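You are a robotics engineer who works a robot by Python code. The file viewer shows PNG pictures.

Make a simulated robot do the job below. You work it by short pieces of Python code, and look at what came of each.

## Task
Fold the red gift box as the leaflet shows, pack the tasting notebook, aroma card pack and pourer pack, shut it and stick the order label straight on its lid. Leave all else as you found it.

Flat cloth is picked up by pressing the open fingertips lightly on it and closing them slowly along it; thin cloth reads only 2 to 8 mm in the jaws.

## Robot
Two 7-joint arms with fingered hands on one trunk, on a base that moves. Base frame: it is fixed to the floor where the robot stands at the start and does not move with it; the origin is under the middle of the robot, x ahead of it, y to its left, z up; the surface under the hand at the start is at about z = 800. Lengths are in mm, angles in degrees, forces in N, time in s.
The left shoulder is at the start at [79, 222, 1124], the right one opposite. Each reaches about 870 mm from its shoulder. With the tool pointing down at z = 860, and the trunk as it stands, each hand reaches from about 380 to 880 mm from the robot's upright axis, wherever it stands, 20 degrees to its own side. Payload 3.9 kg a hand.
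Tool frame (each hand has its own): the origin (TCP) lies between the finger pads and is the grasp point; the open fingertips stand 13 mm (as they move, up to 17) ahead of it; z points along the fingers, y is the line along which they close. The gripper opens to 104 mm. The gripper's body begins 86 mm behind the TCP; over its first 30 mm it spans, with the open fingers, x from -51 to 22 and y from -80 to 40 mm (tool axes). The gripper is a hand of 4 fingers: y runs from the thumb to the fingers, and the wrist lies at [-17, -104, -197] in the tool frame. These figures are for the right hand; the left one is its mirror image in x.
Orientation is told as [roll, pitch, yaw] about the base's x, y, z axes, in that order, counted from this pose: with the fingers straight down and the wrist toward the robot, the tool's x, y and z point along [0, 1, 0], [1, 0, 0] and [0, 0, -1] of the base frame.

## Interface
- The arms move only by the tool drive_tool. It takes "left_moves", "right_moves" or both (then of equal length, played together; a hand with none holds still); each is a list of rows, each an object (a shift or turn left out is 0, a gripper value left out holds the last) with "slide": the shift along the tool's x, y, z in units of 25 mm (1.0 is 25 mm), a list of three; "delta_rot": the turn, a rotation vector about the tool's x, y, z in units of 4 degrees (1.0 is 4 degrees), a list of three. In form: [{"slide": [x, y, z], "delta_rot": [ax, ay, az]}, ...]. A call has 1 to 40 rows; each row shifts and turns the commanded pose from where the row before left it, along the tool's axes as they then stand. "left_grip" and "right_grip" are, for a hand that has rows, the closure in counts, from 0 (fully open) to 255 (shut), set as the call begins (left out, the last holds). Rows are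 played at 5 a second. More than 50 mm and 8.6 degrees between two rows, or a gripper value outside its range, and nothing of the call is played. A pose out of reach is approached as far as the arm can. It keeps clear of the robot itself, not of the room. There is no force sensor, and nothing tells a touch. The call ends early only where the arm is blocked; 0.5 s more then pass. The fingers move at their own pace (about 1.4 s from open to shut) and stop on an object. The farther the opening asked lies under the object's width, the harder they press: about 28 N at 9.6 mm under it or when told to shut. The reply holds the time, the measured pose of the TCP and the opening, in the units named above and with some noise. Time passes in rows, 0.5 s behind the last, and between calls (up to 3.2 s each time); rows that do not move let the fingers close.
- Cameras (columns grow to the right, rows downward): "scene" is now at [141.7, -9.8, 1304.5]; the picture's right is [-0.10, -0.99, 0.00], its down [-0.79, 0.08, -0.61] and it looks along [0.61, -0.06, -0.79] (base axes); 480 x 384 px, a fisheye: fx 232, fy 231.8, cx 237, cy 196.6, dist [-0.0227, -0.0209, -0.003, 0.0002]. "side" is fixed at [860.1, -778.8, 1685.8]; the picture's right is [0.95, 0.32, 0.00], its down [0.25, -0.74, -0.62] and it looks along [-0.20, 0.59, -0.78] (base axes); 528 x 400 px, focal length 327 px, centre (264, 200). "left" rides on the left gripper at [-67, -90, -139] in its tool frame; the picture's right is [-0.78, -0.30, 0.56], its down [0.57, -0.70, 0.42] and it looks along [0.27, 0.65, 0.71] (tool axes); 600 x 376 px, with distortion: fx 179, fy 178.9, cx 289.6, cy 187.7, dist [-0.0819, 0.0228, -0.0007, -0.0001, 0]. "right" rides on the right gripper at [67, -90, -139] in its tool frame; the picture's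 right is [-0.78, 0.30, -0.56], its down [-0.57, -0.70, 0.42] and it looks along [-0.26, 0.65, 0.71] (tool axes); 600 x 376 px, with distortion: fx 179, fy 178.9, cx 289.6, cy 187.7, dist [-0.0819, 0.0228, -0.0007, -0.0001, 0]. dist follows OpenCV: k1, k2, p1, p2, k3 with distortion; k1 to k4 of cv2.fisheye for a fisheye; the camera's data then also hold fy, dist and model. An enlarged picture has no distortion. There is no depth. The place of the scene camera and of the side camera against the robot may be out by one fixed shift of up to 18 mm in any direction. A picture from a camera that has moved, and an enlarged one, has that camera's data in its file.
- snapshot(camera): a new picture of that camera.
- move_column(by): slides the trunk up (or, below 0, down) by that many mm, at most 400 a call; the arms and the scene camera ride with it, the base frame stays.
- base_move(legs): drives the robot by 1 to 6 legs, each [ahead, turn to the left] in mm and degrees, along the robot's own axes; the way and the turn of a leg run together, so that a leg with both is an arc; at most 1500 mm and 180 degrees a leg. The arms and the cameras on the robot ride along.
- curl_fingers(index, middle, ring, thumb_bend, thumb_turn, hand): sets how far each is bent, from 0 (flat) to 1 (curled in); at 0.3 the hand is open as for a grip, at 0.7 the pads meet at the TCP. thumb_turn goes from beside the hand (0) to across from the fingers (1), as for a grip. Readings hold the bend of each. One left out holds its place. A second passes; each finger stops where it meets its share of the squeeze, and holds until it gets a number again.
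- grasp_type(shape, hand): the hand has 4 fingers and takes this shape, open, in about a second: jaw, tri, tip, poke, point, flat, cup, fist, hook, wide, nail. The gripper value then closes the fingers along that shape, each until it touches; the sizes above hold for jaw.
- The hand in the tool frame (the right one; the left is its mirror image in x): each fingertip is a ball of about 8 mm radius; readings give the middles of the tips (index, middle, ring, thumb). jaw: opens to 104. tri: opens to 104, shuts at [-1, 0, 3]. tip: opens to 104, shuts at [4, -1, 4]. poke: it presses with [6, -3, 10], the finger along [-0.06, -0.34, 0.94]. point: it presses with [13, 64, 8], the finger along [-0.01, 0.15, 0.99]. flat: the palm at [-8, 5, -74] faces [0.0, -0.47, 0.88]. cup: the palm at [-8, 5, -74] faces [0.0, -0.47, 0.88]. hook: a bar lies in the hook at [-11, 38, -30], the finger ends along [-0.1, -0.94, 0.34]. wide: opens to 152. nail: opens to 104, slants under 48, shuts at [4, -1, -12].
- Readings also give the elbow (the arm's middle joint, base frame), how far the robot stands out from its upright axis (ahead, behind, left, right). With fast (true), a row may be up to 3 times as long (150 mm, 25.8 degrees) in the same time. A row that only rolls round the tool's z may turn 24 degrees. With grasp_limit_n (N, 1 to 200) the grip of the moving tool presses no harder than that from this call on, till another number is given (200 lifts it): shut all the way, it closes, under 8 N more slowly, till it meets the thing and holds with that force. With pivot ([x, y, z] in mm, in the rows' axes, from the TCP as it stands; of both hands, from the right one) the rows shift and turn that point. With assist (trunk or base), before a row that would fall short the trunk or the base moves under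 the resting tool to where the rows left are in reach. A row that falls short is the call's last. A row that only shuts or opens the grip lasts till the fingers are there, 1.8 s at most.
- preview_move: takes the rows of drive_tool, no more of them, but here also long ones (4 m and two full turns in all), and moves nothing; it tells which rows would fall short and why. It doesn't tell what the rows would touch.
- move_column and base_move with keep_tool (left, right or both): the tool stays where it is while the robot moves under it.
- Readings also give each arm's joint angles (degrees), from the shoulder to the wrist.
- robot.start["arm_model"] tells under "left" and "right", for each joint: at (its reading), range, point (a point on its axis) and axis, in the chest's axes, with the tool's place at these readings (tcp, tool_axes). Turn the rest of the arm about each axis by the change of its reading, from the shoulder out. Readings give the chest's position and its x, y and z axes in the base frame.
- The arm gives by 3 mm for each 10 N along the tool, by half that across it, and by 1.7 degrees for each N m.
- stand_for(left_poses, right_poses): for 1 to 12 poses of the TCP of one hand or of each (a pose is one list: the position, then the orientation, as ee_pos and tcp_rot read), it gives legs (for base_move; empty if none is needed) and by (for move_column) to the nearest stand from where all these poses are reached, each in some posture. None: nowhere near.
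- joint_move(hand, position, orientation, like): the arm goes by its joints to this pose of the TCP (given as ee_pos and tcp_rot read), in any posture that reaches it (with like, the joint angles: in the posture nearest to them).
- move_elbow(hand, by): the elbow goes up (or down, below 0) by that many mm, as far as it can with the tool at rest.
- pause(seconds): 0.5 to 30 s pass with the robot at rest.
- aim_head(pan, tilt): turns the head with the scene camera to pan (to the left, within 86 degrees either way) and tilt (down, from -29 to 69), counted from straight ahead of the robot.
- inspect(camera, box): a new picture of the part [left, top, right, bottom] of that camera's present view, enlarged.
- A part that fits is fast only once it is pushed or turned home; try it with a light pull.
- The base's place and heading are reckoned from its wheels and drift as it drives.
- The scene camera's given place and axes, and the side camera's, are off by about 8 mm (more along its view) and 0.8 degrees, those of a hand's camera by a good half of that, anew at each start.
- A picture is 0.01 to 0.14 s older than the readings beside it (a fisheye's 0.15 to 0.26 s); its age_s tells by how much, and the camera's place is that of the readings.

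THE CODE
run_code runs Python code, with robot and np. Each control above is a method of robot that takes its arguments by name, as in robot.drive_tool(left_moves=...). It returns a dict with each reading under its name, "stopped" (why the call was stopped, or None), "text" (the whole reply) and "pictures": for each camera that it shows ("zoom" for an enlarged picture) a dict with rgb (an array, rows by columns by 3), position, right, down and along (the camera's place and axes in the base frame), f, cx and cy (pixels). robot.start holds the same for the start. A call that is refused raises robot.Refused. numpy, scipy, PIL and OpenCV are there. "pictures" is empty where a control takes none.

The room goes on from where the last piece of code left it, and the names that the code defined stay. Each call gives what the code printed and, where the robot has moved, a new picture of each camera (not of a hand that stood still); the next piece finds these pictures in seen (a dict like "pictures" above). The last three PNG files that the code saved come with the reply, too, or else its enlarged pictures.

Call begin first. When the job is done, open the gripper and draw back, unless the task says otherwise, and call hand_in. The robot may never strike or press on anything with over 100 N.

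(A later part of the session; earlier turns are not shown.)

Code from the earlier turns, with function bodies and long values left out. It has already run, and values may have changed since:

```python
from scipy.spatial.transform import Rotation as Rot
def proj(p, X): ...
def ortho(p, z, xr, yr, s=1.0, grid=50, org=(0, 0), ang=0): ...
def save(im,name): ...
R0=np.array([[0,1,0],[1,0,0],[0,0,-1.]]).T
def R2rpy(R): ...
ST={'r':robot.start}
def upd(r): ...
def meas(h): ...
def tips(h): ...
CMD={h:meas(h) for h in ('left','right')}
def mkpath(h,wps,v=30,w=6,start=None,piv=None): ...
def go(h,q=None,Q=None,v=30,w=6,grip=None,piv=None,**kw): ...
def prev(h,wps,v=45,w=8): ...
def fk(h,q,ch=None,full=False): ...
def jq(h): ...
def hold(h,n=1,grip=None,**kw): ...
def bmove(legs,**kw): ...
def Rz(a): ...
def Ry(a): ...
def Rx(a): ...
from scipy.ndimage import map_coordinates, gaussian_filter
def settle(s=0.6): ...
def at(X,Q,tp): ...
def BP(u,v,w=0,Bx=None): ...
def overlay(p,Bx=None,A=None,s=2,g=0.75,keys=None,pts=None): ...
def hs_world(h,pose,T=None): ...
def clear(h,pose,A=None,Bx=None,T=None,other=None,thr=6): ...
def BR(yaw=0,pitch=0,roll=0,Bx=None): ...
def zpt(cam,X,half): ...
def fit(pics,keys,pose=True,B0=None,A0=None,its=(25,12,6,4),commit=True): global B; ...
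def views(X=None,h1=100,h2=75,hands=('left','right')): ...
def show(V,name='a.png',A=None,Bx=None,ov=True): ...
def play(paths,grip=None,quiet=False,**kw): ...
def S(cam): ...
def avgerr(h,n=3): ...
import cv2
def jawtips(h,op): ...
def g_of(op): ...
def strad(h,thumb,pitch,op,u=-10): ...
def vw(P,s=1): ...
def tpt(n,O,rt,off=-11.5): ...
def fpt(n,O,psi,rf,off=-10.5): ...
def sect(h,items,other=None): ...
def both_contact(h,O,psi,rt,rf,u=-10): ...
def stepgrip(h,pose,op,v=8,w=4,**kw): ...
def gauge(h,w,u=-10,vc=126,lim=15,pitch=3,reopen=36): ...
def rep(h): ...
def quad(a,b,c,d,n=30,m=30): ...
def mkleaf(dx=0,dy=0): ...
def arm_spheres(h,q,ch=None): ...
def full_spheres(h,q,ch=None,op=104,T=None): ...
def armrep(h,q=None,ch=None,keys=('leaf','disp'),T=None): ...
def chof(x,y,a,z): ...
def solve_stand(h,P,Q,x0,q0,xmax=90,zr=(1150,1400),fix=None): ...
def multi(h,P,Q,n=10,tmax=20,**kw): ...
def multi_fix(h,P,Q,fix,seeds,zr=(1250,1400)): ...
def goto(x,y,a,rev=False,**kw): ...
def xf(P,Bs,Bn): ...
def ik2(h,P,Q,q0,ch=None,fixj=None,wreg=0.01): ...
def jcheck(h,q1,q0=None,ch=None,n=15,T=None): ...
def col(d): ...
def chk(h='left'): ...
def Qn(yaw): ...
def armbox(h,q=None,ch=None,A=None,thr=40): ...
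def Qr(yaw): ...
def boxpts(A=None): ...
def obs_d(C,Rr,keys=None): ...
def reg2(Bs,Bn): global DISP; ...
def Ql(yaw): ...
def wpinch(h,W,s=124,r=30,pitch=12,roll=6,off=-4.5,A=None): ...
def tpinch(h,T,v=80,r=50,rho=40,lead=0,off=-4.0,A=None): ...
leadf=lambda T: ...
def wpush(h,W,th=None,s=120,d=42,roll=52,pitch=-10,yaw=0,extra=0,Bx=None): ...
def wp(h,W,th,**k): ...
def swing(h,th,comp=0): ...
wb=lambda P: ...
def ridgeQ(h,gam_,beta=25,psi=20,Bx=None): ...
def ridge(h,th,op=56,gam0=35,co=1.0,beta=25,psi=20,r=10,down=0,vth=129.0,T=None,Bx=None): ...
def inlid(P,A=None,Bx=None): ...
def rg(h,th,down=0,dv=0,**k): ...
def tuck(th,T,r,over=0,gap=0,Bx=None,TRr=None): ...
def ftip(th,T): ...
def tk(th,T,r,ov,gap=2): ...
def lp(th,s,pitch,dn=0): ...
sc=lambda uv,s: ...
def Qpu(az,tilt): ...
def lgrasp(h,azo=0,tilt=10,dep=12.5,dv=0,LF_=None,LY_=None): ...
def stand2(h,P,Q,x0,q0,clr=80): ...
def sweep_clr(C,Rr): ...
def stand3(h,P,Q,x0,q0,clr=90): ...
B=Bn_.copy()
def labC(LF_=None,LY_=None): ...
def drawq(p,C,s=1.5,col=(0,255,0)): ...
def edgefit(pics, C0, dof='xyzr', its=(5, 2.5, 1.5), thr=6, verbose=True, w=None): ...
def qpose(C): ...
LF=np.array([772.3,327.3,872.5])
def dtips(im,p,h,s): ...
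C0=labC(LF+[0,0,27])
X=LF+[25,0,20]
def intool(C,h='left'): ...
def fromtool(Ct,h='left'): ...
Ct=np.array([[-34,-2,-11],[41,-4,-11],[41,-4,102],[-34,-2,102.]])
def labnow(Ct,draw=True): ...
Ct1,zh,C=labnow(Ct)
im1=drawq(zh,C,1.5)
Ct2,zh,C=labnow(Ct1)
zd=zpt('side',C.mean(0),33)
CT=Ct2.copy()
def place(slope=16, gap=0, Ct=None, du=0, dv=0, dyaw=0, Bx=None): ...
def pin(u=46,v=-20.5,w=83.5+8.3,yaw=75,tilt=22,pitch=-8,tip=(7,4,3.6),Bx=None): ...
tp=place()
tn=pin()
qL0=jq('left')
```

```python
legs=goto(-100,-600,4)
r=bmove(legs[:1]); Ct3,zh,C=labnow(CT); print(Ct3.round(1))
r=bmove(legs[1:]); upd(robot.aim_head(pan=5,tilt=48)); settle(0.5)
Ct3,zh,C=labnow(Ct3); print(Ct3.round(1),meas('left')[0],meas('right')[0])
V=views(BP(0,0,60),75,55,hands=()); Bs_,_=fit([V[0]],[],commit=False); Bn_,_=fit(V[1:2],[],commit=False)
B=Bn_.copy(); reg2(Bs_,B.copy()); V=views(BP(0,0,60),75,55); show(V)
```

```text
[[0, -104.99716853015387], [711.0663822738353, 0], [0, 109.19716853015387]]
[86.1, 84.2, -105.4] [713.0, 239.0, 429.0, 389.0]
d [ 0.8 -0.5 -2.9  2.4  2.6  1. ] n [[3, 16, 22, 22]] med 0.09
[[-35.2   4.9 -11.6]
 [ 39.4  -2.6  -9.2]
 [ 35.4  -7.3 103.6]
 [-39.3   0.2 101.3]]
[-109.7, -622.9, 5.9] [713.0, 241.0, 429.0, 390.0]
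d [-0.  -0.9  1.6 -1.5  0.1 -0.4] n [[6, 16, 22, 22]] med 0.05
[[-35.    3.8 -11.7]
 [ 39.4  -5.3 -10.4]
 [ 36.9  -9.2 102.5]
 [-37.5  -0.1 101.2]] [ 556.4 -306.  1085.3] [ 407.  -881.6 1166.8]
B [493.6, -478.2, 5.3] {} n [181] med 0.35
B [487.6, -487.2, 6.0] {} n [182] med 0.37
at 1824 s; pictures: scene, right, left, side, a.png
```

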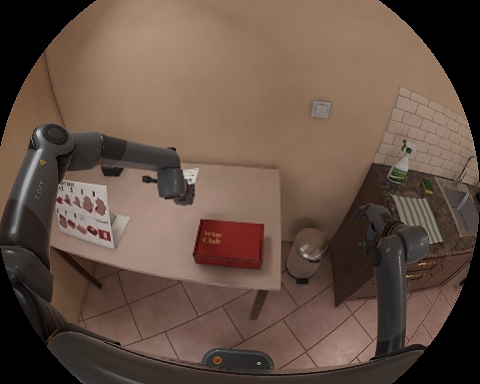

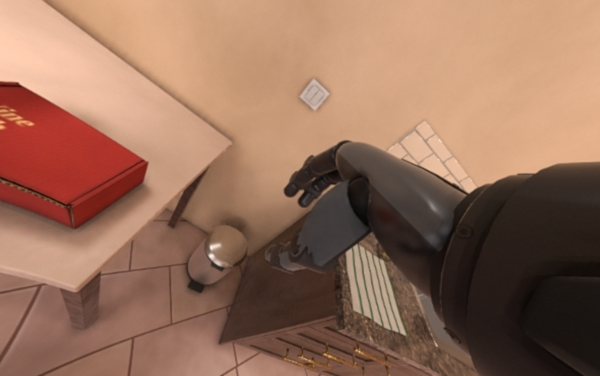

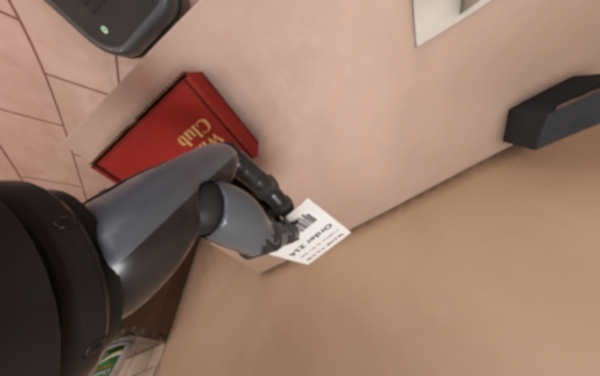

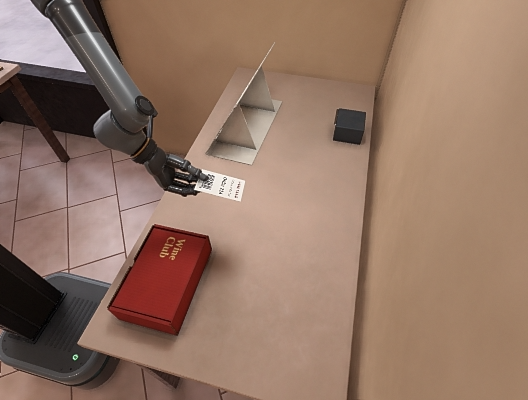

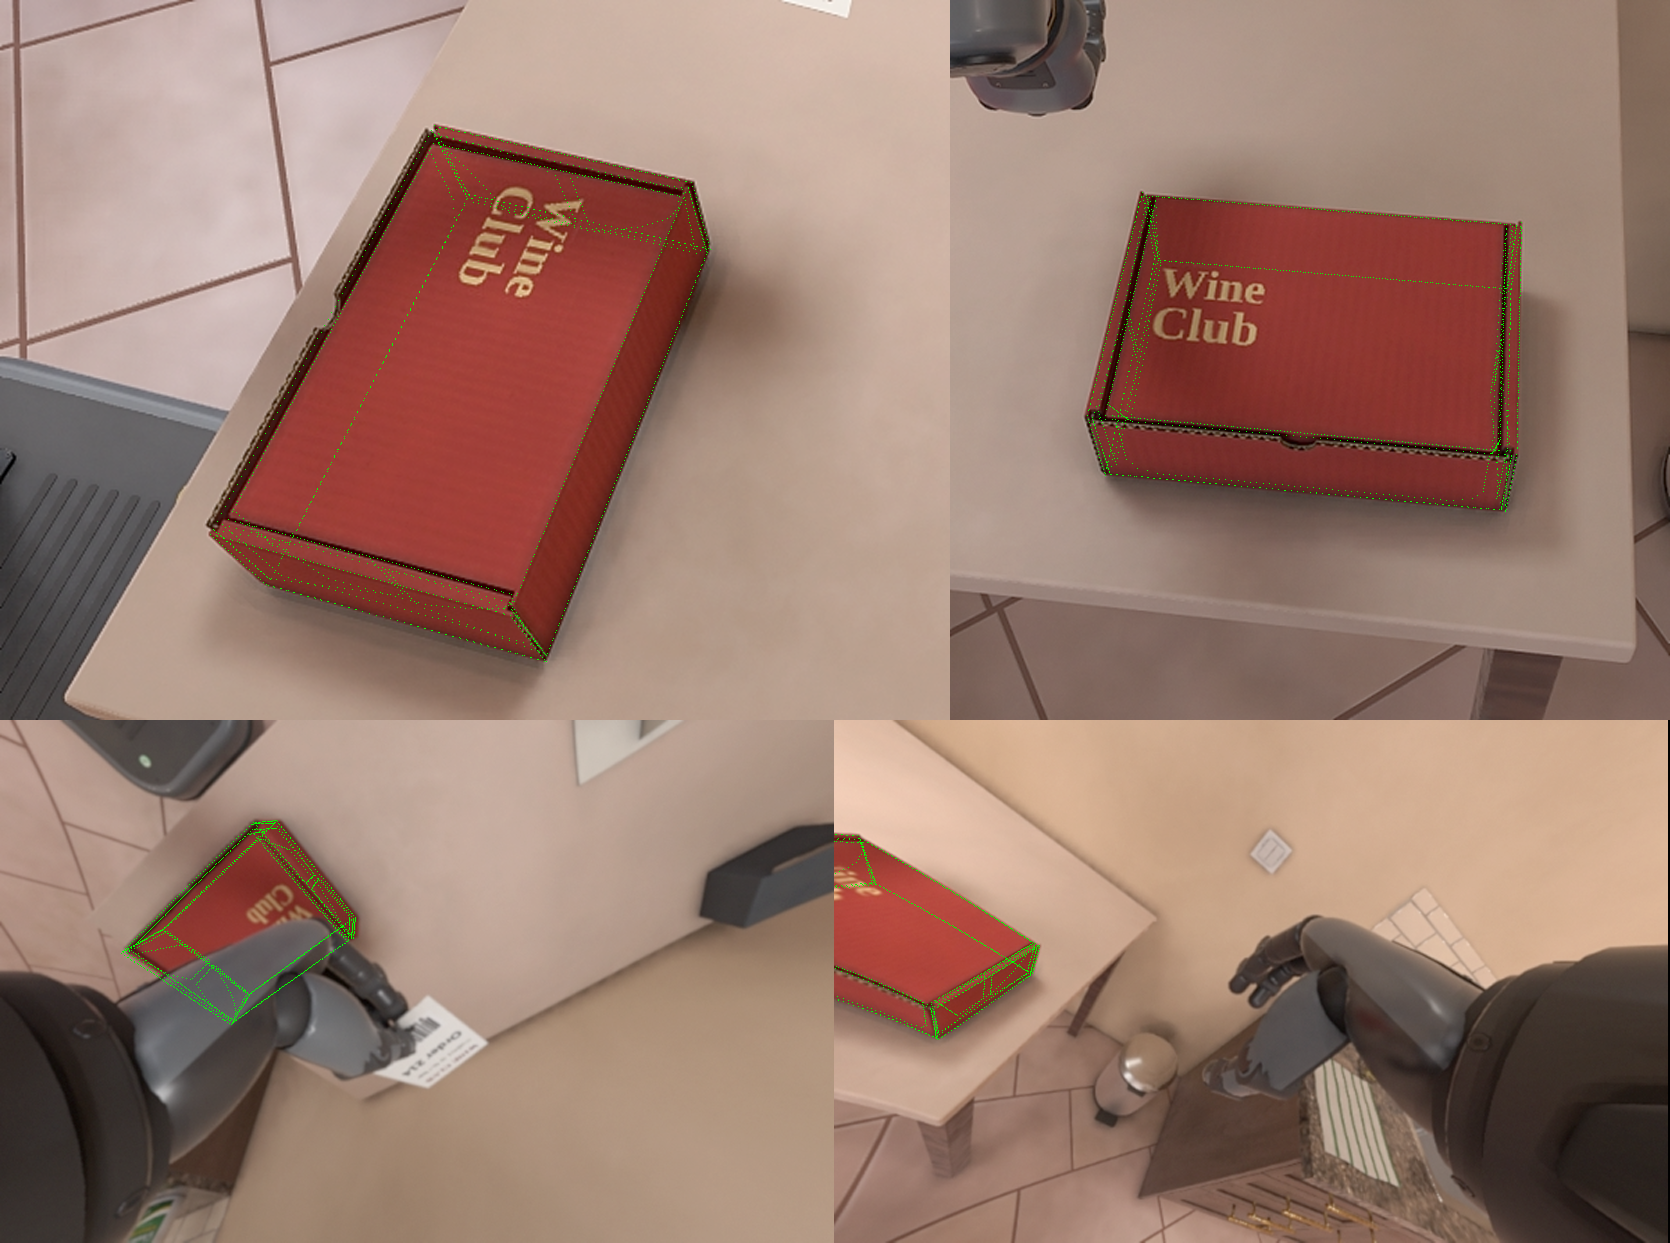

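```python
col(-135)
def avglab(Ct,n=3):
    L=[]
    for i in range(n):
        C0=fromtool(Ct); zh=zpt('left',C0.mean(0),62); L.append(intool(edgefit([zh],C0,'xyzabr',its=(6,3,1.5),verbose=False))); Ct=L[-1]
    return np.mean(L,0),np.std(L,0).max(0)
CT,sd_=avglab(Ct3); print(CT.round(1),sd_)
for sl in (16,19,22,25):
    tp=place(sl); print(sl,tp[0].round(0),R2rpy(tp[1]).round(0) if hasattr(R2rpy(tp[1]),'round') else R2rpy(tp[1]),clear('left',tp,thr=15),clear('left',tp,T=jawtips('left',12),thr=15))
wl=[(place(21,45)[0],place(21)[1])]; prev('left',wl+[place(21)])
tn=pin(yaw=85,pitch=0); wr=[(np.array([500,-720,1020.]),BR(45,-5)),(tn[0]+Rz(B[2])@[20,-60,70],tn[1])]; prev('right',wr+[tn])
print(wb(tn[0]+jawtips('right',0)@tn[1].T).round(0),clear('left',place(21),thr=0,other=hs_world('right',tn,jawtips('right',0))))
```

```text
col [-110.2, -625.3, 1326.3] L [ 555.9 -306.2  951.1] R [ 407.8 -882.2 1031.6]
[[-35.1   3.7 -10.8]
 [ 39.3  -5.4  -9.6]
 [ 36.9  -9.3 103.4]
 [-37.5  -0.2 102.1]] [0.  0.  0.1]
16 [ 446. -510.  910.] [-19.  71. 164.] ['F:middle1 -4', 'lid:middle1 -3', 'T:middle1 -2'] ['F:middle1 -10', 'lid:ring2 -8', 'T:ring2 -8']
19 [ 448. -510.  915.] [-17.  68. 167.] ['F:middle1 3', 'lid:middle1 4', 'T:middle1 5'] ['F:middle1 -3', 'lid:ring2 -2', 'T:ring2 -1']
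22 [ 450. -510.  920.] [-14.  65. 169.] ['F:middle1 11', 'lid:middle1 11', 'T:middle1 13'] ['F:middle1 4', 'lid:ring2 5', 'T:middle1 7']
25 [ 452. -510.  925.] [-12.  62. 171.] [] ['F:middle1 11', 'lid:ring2 12', 'T:middle1 14']
every row is in reach
left fingertips at the last pose, as now bent (base frame): [[450.0, -502.0, 913.0], [451.0, -520.0, 912.0], [451.0, -539.0, 914.0], [455.0, -510.0, 924.0]]
every row is in reach
right fingertips at the last pose, as now bent (base frame): [[533.0, -472.0, 892.0], [553.0, -472.0, 900.0], [572.0, -470.0, 911.0], [543.0, -543.0, 897.0]]
[[ 46. -17.  91.]
 [ 63. -18.  98.]
 [ 79. -19. 109.]
 [ 51. -34.  95.]] []
at 1827 s; pictures: scene, right, left, side, 2217_zoom.png, 2219_zoom.png, 2221_zoom.png
```

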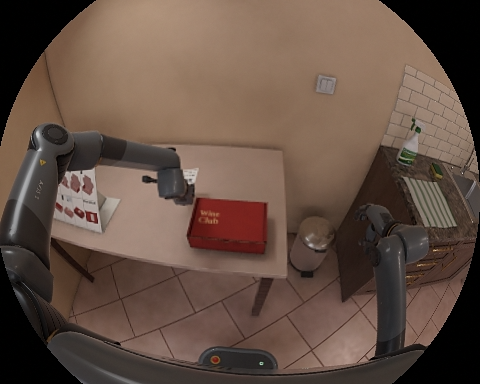

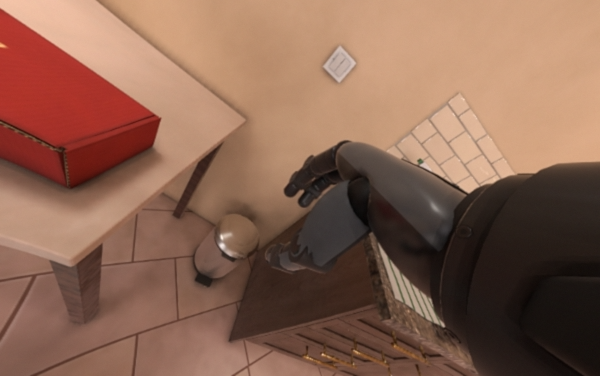

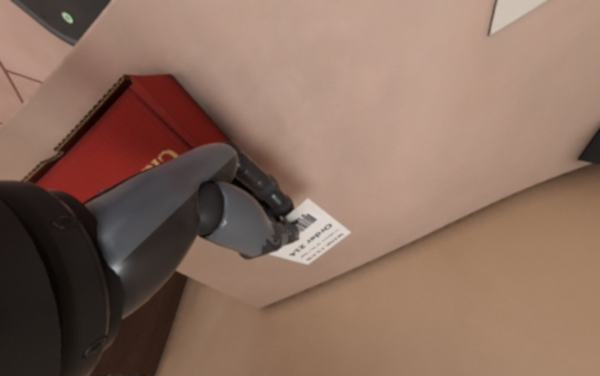

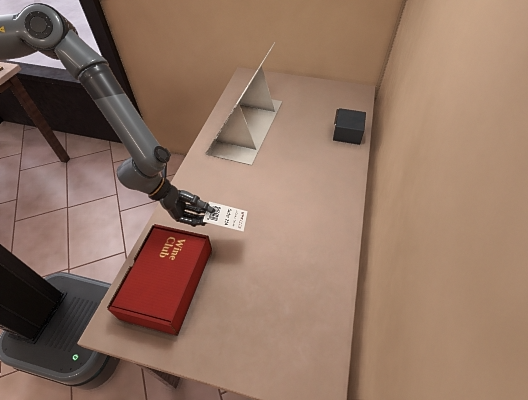

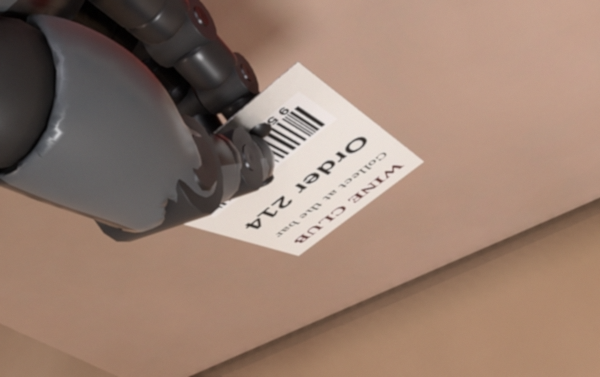

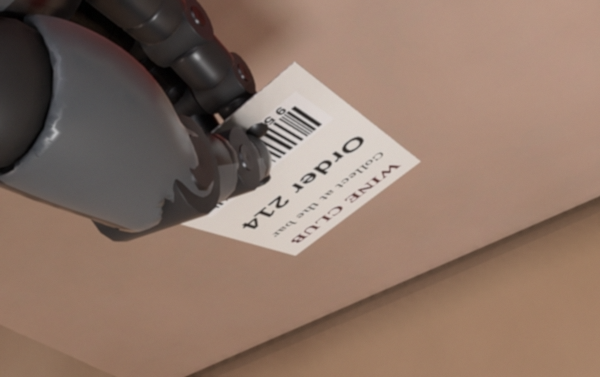

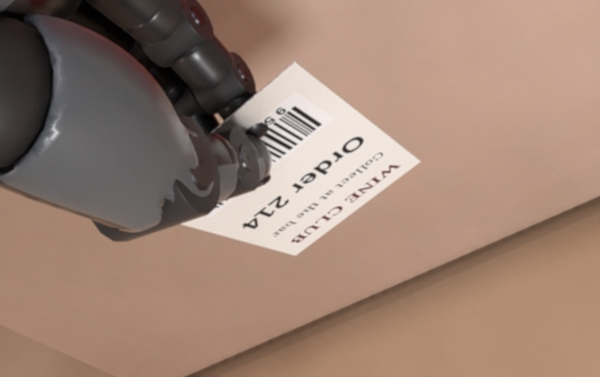

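```python
play({'left':mkpath('left',[(CMD['left'][0]+[0,0,20],None)]+wl,v=12,w=3),'right':mkpath('right',wr,v=20,w=6)},grip=None)
hold('right',6,255,grasp_limit_n=40)
go('left',*place(21,12),v=6)
def labbox(C): 
    Cb=wb(C); d=Cb[2]+Cb[3]-Cb[0]-Cb[1]; e=Cb[3]-Cb[2]
    return 'far',Cb[2:].mean(0).round(1),'yaw %.1f edgeyaw %.1f slope %.1f dz %.1f'%(np.degrees(np.arctan2(d[1],d[0])),np.degrees(np.arctan2(-e[0],e[1])),np.degrees(np.arctan2(-d[2],np.hypot(*d[:2]))),e[2])
V=views(BP(0,0,60),75,55,hands=()); fit(V,[],commit=False)
CT,_=avglab(CT,1); C0=fromtool(CT); print('hand',labbox(C0)); X=C0.mean(0)
zd=zpt('side',X,40); zr=zpt('right',X,75); zc=zpt('scene',X,30); zh=zpt('left',X,90)
for nm,ps in (('side+right',[zd,zr]),('side',[zd]),('right',[zr]),('all',[zd,zr,zh,zc])):
    print(nm,labbox(edgefit(ps,C0,'xyzabr' if len(ps)>1 else 'xyr',its=(7,3,1.5))))
save(np.vstack([np.hstack([drawq(zh,C0,1.5),drawq(zr,C0,1.5)]),np.hstack([cv2.resize(drawq(zd,C0,1.5),(900,680)),cv2.resize(drawq(zc,C0,1.5),(900,680))])]),'a.png')
```

```text
left pos [ 448.3 -510.1  963. ] rpy [-15.1  66.2 168.7] err [-0.6 -0.2 -0.6] rot err [ 0.  -0.2  0.2]
right pos [ 568.7 -562.   971.7] rpy [-22.   -0.1  90.7] err [1.8 2.3 2.4] rot err [ 0.1  0.  -0.3]
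left pos [ 450.2 -509.6  931.2] rpy [-15.1  66.2 168.7] err [1.3 0.3 0.6] rot err [ 0.  -0.2  0.2]
B [487.7, -487.1, 6.1] {} n [179, 131] med 0.31
hand ('far', array([ 54.8, -19.1,  91.5]), 'yaw 0.1 edgeyaw 0.1 slope 21.0 dz -0.1')
d [ 3.6 -0.6  4.1  0.   0.8  0. ] n [[7, 0, 6, 0], [5, 22, 22, 20]] med 0.07
side+right ('far', array([ 58.1, -20. ,  94.9]), 'yaw 0.2 edgeyaw 0.2 slope 21.8 dz -0.0')
d [ 1.9 -5.6  0.   0.   0.  -0.4] n [[6, 7, 5, 21]] med 0.16
side ('far', array([ 56.1, -25.3,  91.5]), 'yaw -0.3 edgeyaw -0.3 slope 21.0 dz -0.1')
d [ 4.9  2.3  0.   0.   0.  -0.8] n [[5, 22, 22, 19]] med 0.21
right ('far', array([ 60. , -18. ,  91.5]), 'yaw -0.7 edgeyaw -0.7 slope 21.0 dz -0.1')
d [ 0.9 -0.1 -0.9 -0.4 -0.2  0.2] n [[6, 0, 6, 0], [0, 0, 0, 0], [7, 16, 22, 22], [0, 0, 0, 0]] med 0.09
all ('far', array([ 55.7, -19.3,  90.8]), 'yaw 0.1 edgeyaw 0.3 slope 20.8 dz -0.7')
at 1837 s; pictures: scene, right, left, side, a.png
```

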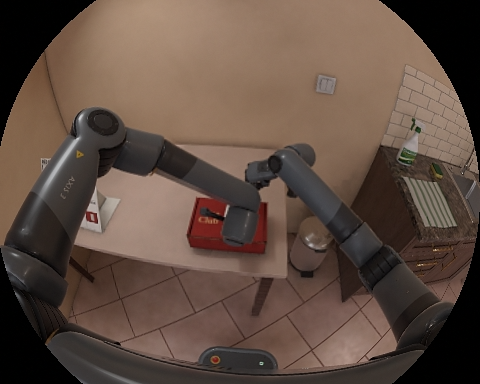

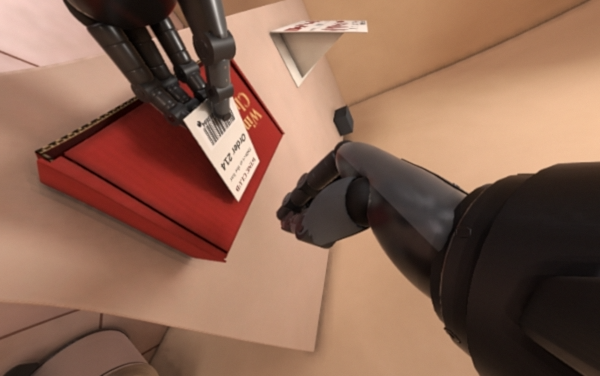

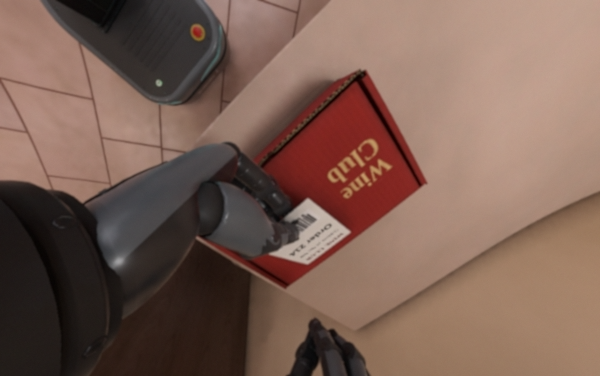

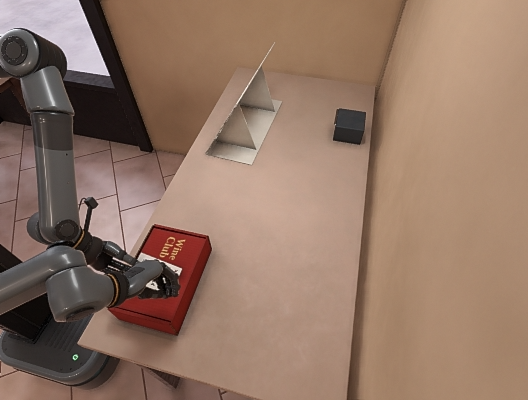

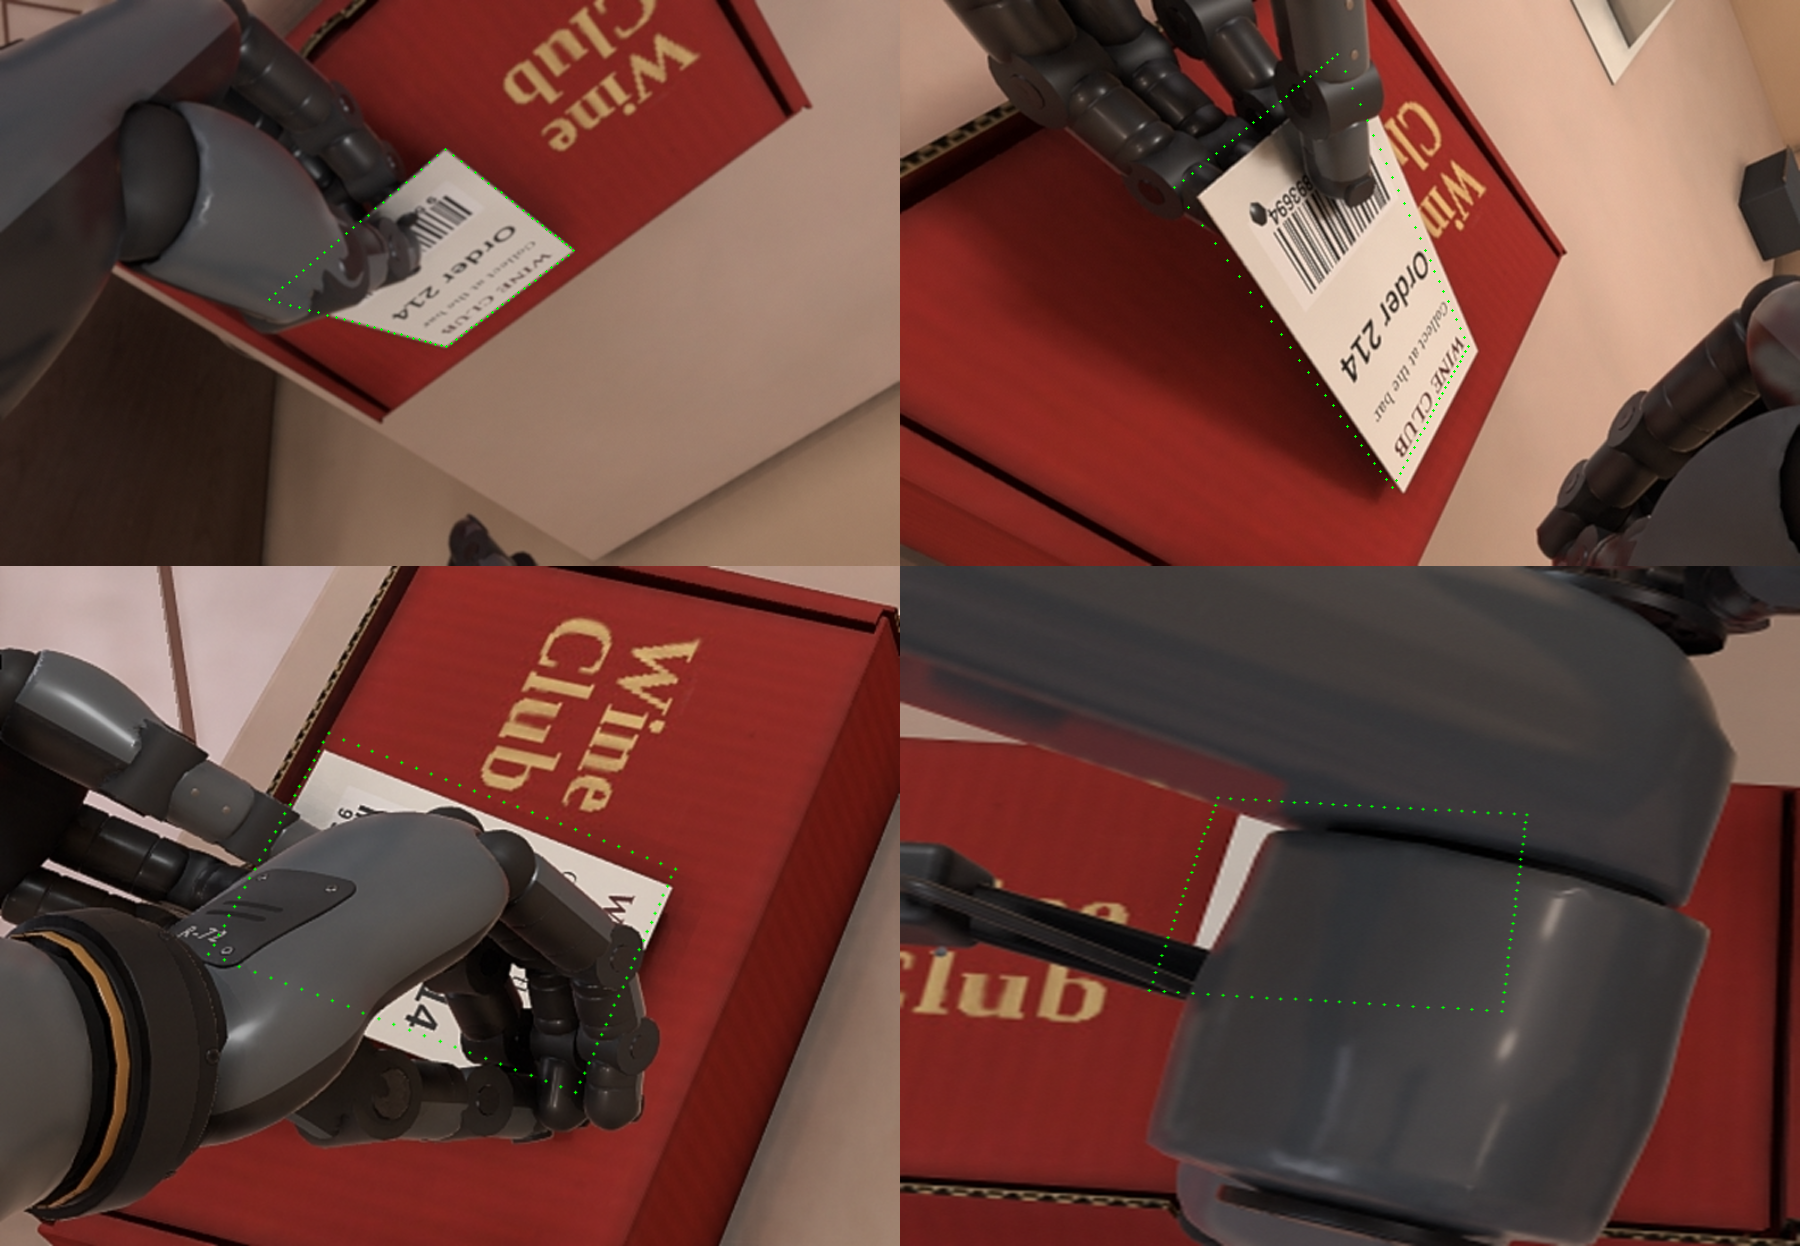

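```python
pl,pr_=S('left'),S('right')
Bl,_=fit([pl],[],commit=False); Br,_=fit([pr_],[],commit=False)
def relB(C,Bx): 
    Cb=(C-[Bx[0],Bx[1],801.5])@Rz(Bx[2]); d=Cb[2]+Cb[3]-Cb[0]-Cb[1]; return Cb[2:].mean(0).round(1),round(np.degrees(np.arctan2(d[1],d[0])),1)
print('left',relB(edgefit([zh],C0,'xyr',verbose=False),Bl))
print('right',relB(edgefit([zr],C0,'xyr',its=(7,3,1.5),verbose=False),Br), relB(edgefit([zr],C0,'xyzabr',its=(7,3,1.5),verbose=False),Br))
save(np.hstack([overlay(pl,Bl,s=1.5),overlay(pr_,Br,s=1.5)]),'a.png')
```

```text
B [484.4, -483.1, 5.5] {} n [190] med 0.78
B [488.4, -479.7, 5.9] {} n [194] med 0.60
left (array([ 57.9, -22.8,  91.5]), np.float64(0.7))
right (array([ 58.4, -25.4,  91.5]), np.float64(-0.6)) (array([ 56.9, -27.1,  94.4]), np.float64(0.0))
at 1837 s; pictures: a.png
```

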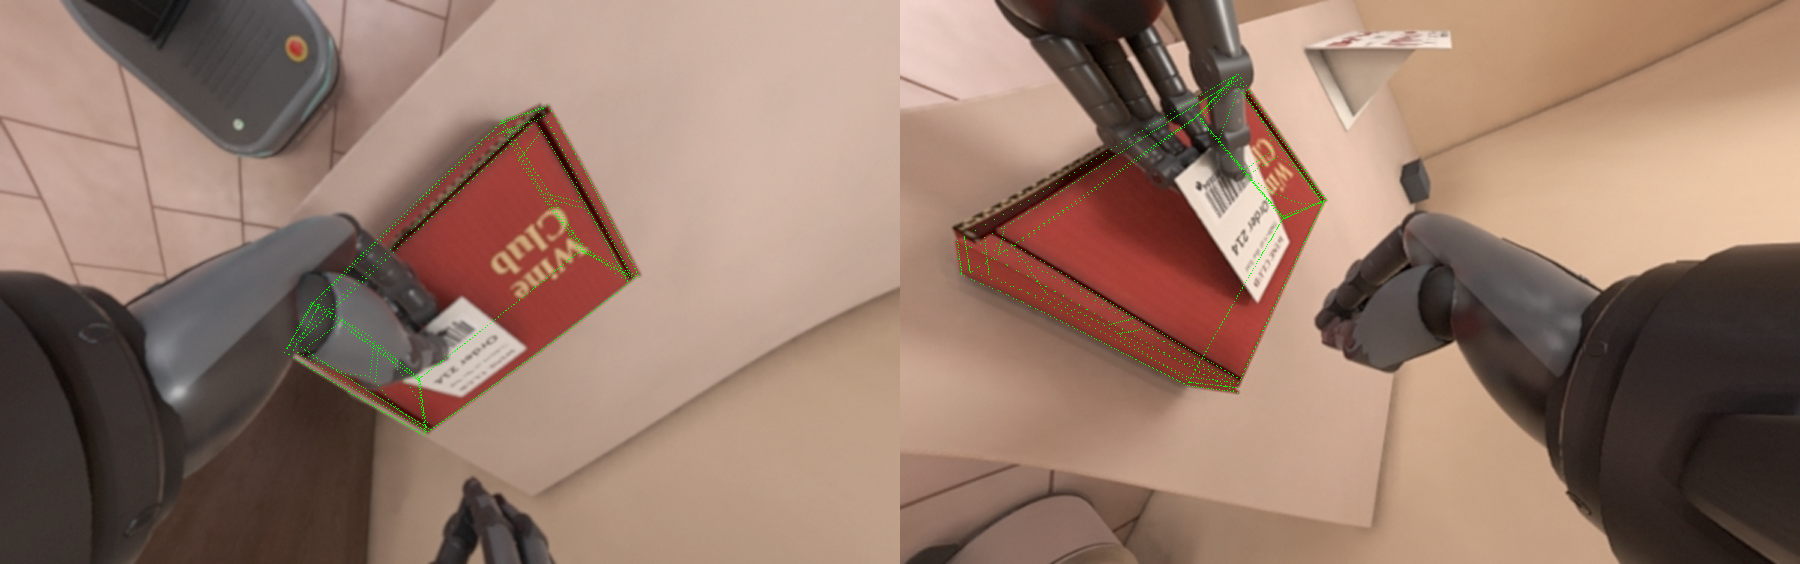

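```python
bu,bv=Rz(B[2])[:,0],Rz(B[2])[:,1]
go('left',CMD['left'][0]-bu*1.8+bv*4,None,v=3,quiet=True)
ims=[]
for dz in (7,4):
    go('left',CMD['left'][0]-[0,0,dz],None,v=2.5,quiet=True)
    CT,_=avglab(CT,1); C0=fromtool(CT); print(labbox(C0),CT.round(1).tolist())
    zr=zpt('right',C0[2:].mean(0),45); ims.append(cv2.resize(zr['rgb'],None,fx=1.5,fy=1.5,interpolation=cv2.INTER_CUBIC))
save(np.hstack(ims),'a.png')
```

```text
('far', array([ 52.6, -14.5,  85.8]), 'yaw 1.0 edgeyaw 0.9 slope 20.9 dz 0.4') [[-34.9, 3.4, -13.7], [39.5, -5.7, -11.4], [35.6, -9.5, 101.4], [-38.9, -0.3, 99.1]]
('far', array([ 53.9, -15.2,  82.8]), 'yaw 1.1 edgeyaw 1.0 slope 20.9 dz 0.4') [[-35.8, 3.7, -12.5], [38.7, -5.4, -10.1], [34.6, -9.0, 102.8], [-39.8, 0.1, 100.4]]
at 1840 s; pictures: scene, left, side, a.png
```

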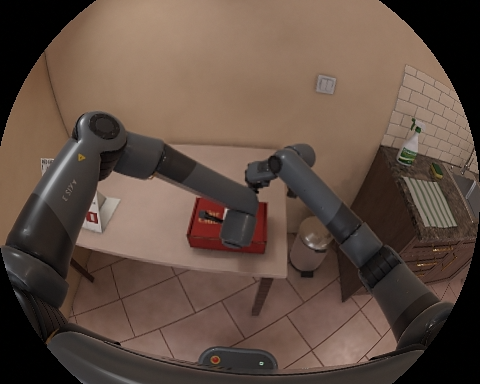

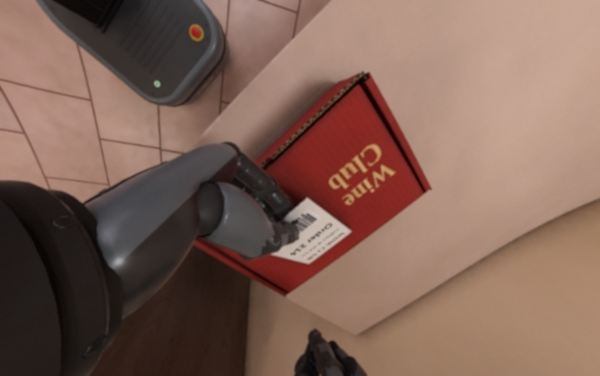

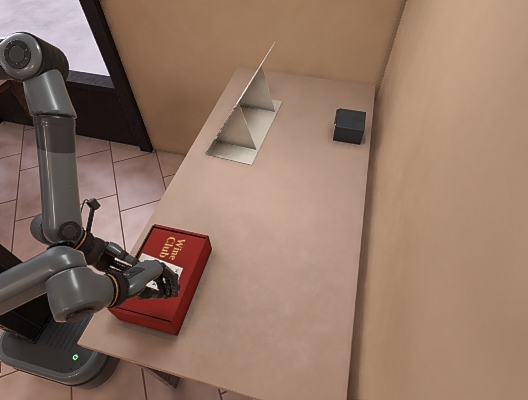

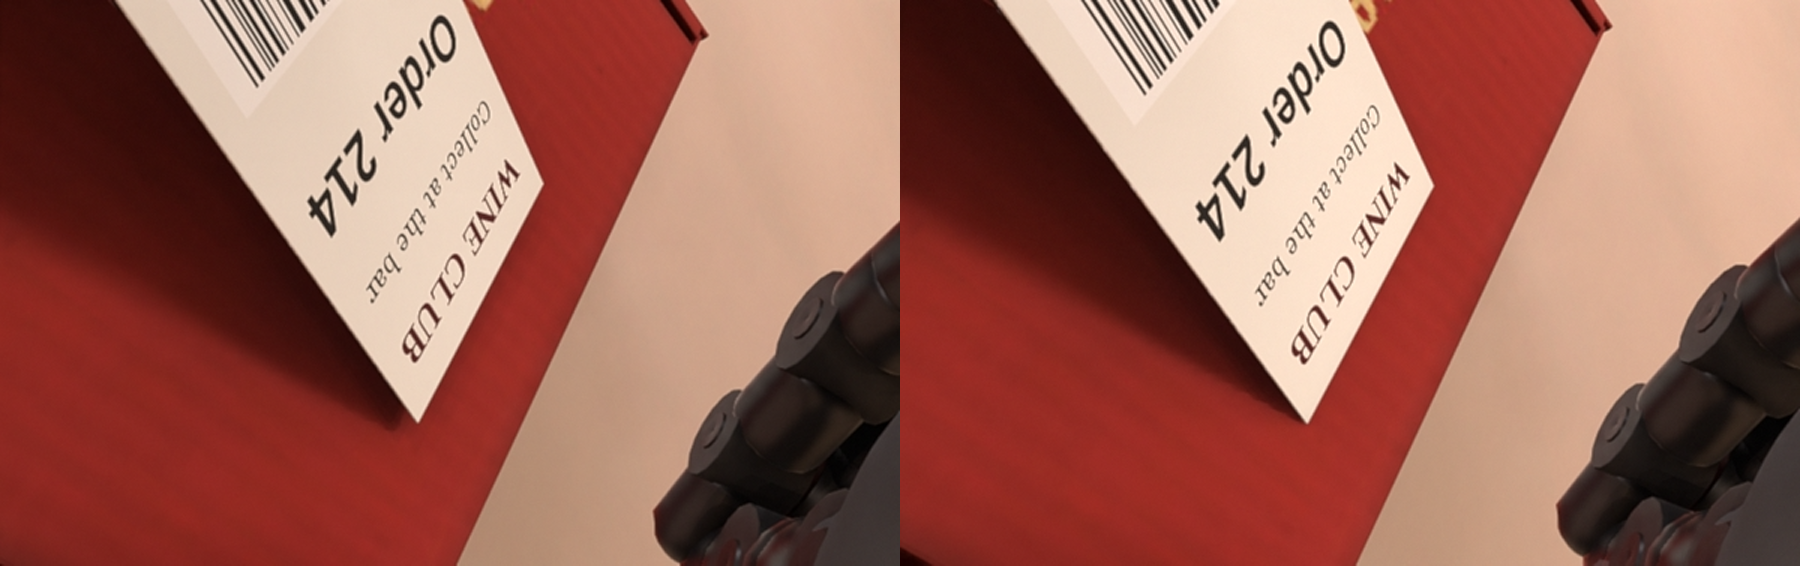

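```python
def line_on(p,a,b,z,sign=1,rng_=6,ch=1):
    # refine an edge lying at height z between world points a,b; returns points on it
    g=cv2.GaussianBlur(p['rgb'][...,ch].astype(np.float32),(0,0),1.0); out=[]
    n3=np.cross(b-a,[0,0,1.]); n3/=np.linalg.norm(n3); ss=np.arange(-rng_,rng_+.01,0.1)
    for t in np.linspace(0.05,0.95,25):
        X=a+(b-a)*t; X[2]=z; P=X+ss[:,None]*n3; U=proj(p,P)
        if (U<2).any() or (U[:,0]>g.shape[1]-3).any() or (U[:,1]>g.shape[0]-3).any(): continue
        d=np.abs(np.gradient(map_coordinates(g,[U[:,1],U[:,0]],order=1))); d=np.convolve(d,np.ones(5),'same'); out.append(P[d.argmax()])
    return np.array(out)
def lfit(P,ax=0):
    Pb=wb(P); x,y=Pb[:,1-ax],Pb[:,ax]; k=np.polyfit(x,y,1)
    for i in range(3):
        m=np.abs(np.polyval(k,x)-y)<max(0.4,2*np.median(np.abs(np.polyval(k,x)-y))); k=np.polyfit(x[m],y[m],1)
    return k,m.sum()
def farcheck(p,z=883.2):
    k1,n1=lfit(line_on(p,BP(56,12,82),BP(56,-52,82),z,rng_=8)); k2,n2=lfit(line_on(p,BP(85,100,82),BP(85,-100,82),z,rng_=8))
    print('label edge u %.1f back edge u %.1f gap %.1f'%(np.polyval(k1,-20),np.polyval(k2,-20),np.polyval(k2,-20)-np.polyval(k1,-20)),'yaw rel %.2f'%(-np.degrees(k1[0]-k2[0])),n1,n2)
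zr=zpt('right',BP(60,-20,82),70); zh=zpt('left',BP(60,-10,82),80); farcheck(zr); farcheck(zh)
save(np.hstack([ortho(zr,883.2,(-100,110),(-150,150),2.8,0,B[:2],B[2]),ortho(zh,883.2,(-100,110),(-150,150),2.8,0,B[:2],B[2])]),'a.png')
```

```text
label edge u 58.8 back edge u 86.0 gap 27.2 yaw rel 0.45 25 25
label edge u 55.1 back edge u 81.1 gap 26.0 yaw rel 0.50 25 25
at 1840 s; pictures: a.png
```

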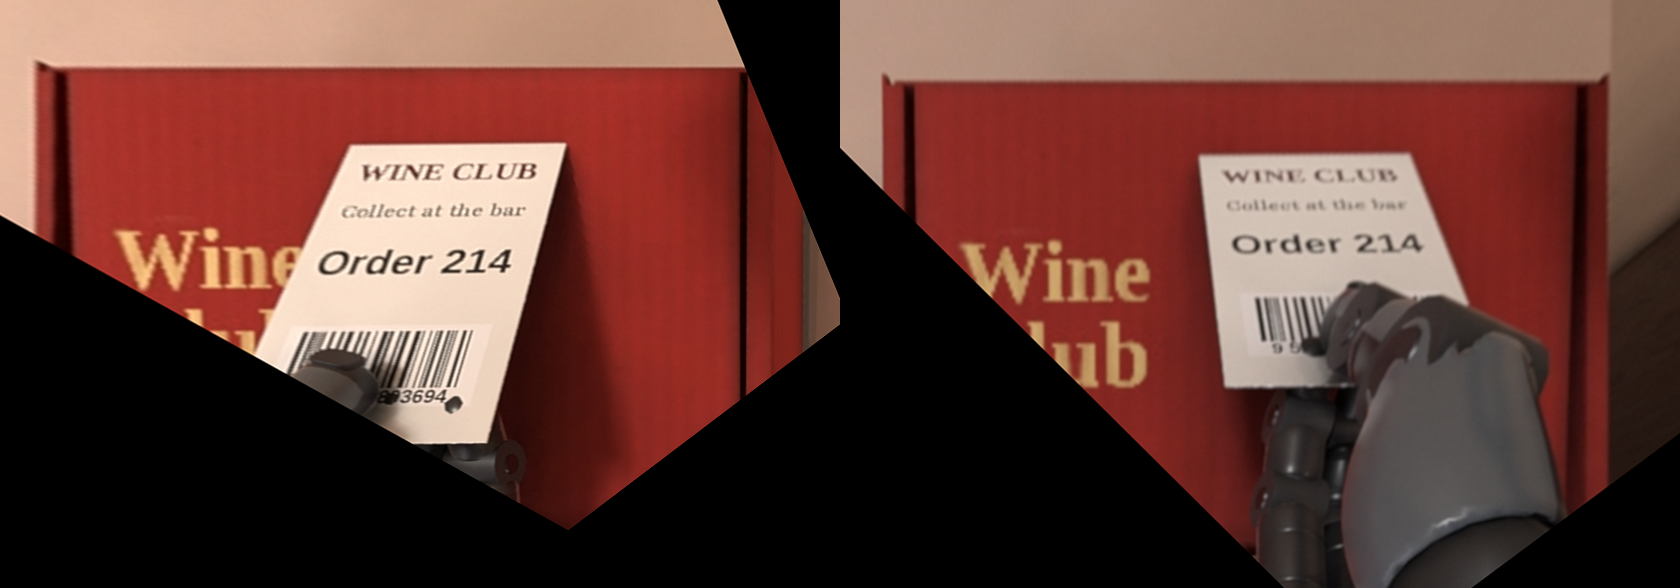

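```python
go('left',CMD['left'][0]-[0,0,1.5],None,v=2,quiet=True)
TRc=np.array(ST['r']['right_fingertips']); print(TRc)
def pn(u,v,w): return pin(u,v,w,yaw=85,tilt=22,pitch=4,tip=TRc[0])
t1=pn(52,-14,108); print(wb(t1[0]+TRc@t1[1].T).round(1),clear('right',t1,other=hs_world('left',meas('left'))))
play({'right':mkpath('right',[pn(60,-25,135),t1],v=10,w=3)})
eR=avgerr('right',2); print(eR,wb(tips('right')).round(1))
CT,_=avglab(CT,1); C0=fromtool(CT); print(labbox(C0))
X=BP(45,-15,90); zr=zpt('right',X,60); zh=zpt('left',X,55)
save(np.hstack([dtips(drawq(zh,C0,1.5),zh,'right',1.5),dtips(cv2.resize(zr['rgb'],None,fx=1.5,fy=1.5),zr,'right',1.5)]),'a.png')
```

```text
[[  6.7   4.1   3.9]
 [-10.9   3.3   3.4]
 [-29.4   5.3   1.3]
 [ -1.2  -1.4   1.4]]
[[ 52.  -14.  108. ]
 [ 68.  -15.7 115.1]
 [ 84.6 -14.5 123.8]
 [ 57.9 -19.7 113.6]] []
right pos [ 547.6 -498.5  918. ] rpy [-22.2   3.9  91. ] err [2.  0.8 2.1] rot err [ 0.1 -0.2  0. ]
[2.5 0.8 1.7] [[ 54.6 -13.4 109.8]
 [ 70.6 -15.1 116.9]
 [ 87.6 -16.  126.7]
 [ 60.5 -19.1 115.5]]
('far', array([ 53.9, -16. ,  83.1]), 'yaw 0.7 edgeyaw 0.8 slope 19.8 dz -0.3')
at 1845 s; pictures: scene, right, side, a.png
```

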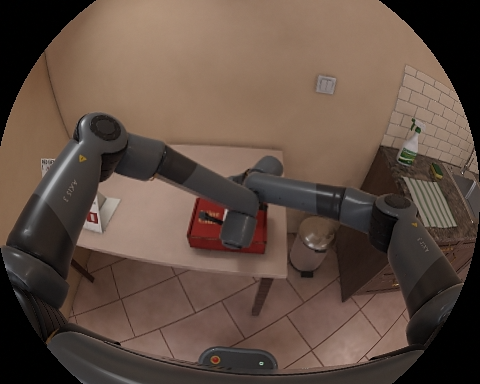

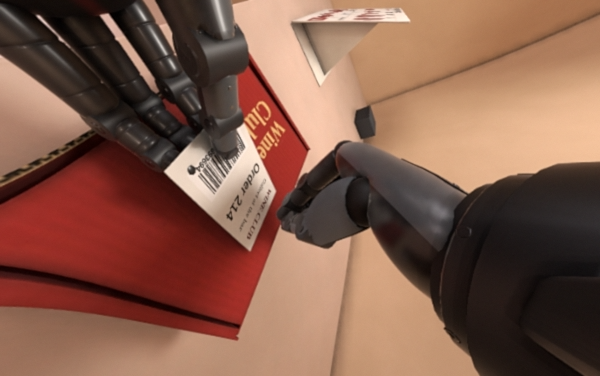

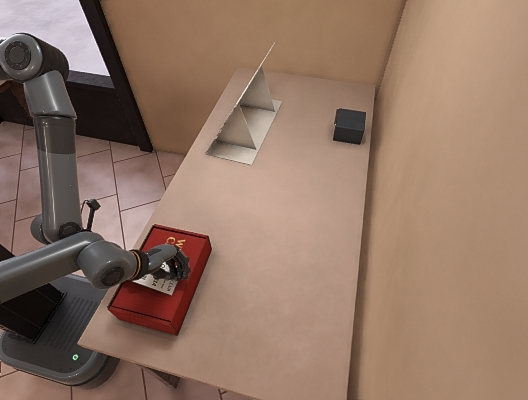

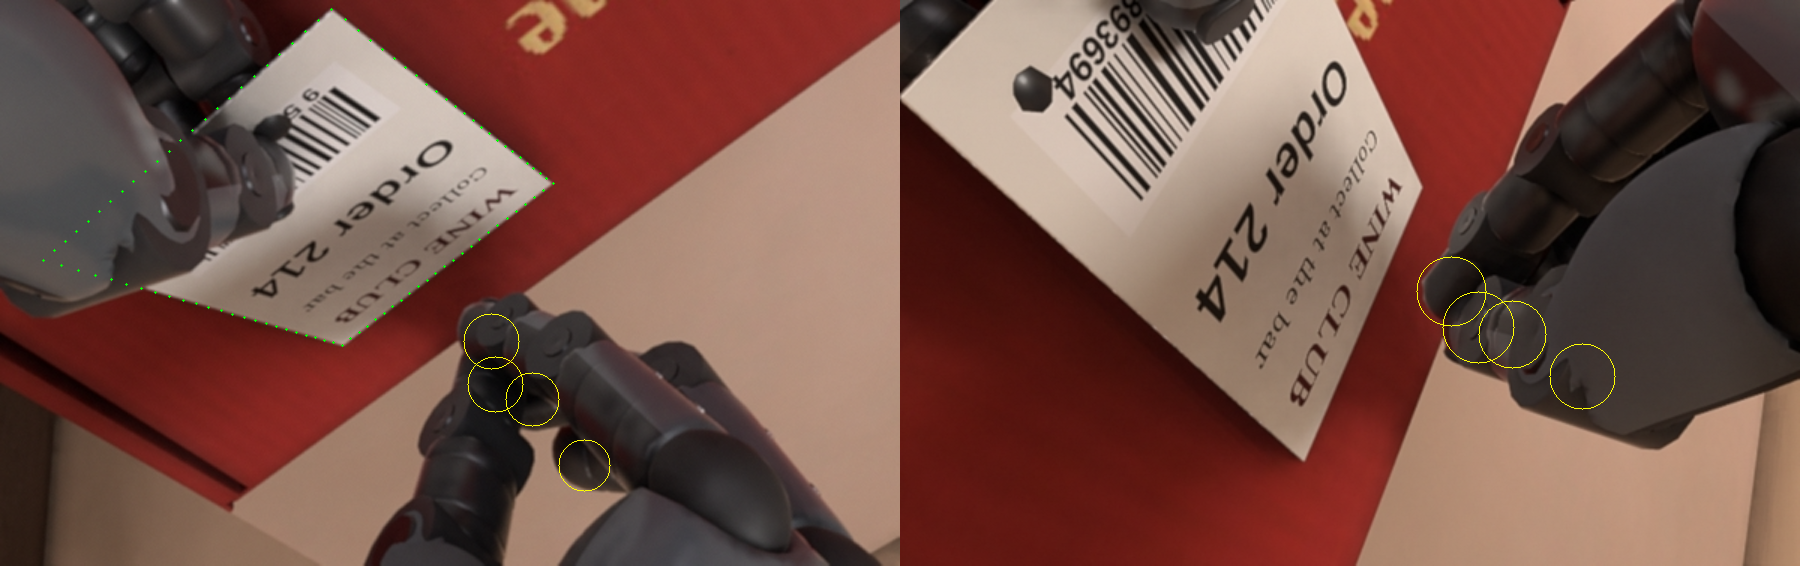

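```python
go('right',CMD['right'][0]-bu*3.5-[0,0,12],None,v=3,quiet=True); e0=avgerr('right',2); print(e0,wb(tips('right'))[0].round(1))
for i in range(8):
    go('right',CMD['right'][0]-[0,0,1.5],None,v=2,quiet=True); e=avgerr('right',1)-e0
    print(i,e.round(1),wb(tips('right'))[0].round(1),ST['r']['right_fingertips'][0])
    if e[2]>1.4 and wb(tips('right'))[0][2]<95: break
CT,_=avglab(CT,1); C0=fromtool(CT); print(labbox(C0),ST['r']['left_fingertips'])
X=BP(45,-15,90); zr=zpt('right',X,60); zh=zpt('left',X,55)
save(np.hstack([dtips(drawq(zh,C0,1.5),zh,'right',1.5),dtips(cv2.resize(zr['rgb'],None,fx=1.5,fy=1.5),zr,'right',1.5)]),'a.png')
```

```text
[1.7 0.9 0.7] [ 50.3 -13.3  96.7]
0 [ 1.  -1.4  1.7] [ 51.1 -14.7  96.9] [6.7, 4.1, 3.9]
1 [-0.7 -0.6  1.2] [ 49.5 -13.8  94.8] [6.7, 4.1, 3.9]
2 [ 0.1 -0.2  1.9] [ 50.3 -13.5  94.1] [6.7, 4.1, 3.9]
('far', array([ 54. , -16.3,  82.2]), 'yaw 0.7 edgeyaw 0.7 slope 19.9 dz -0.0') [[-6.4, 4.8, 3.5], [10.9, 4.4, 2.6], [30.2, 1.1, 0.1], [-0.1, -7.4, 1.8]]
at 1851 s; pictures: scene, right, side, a.png
```

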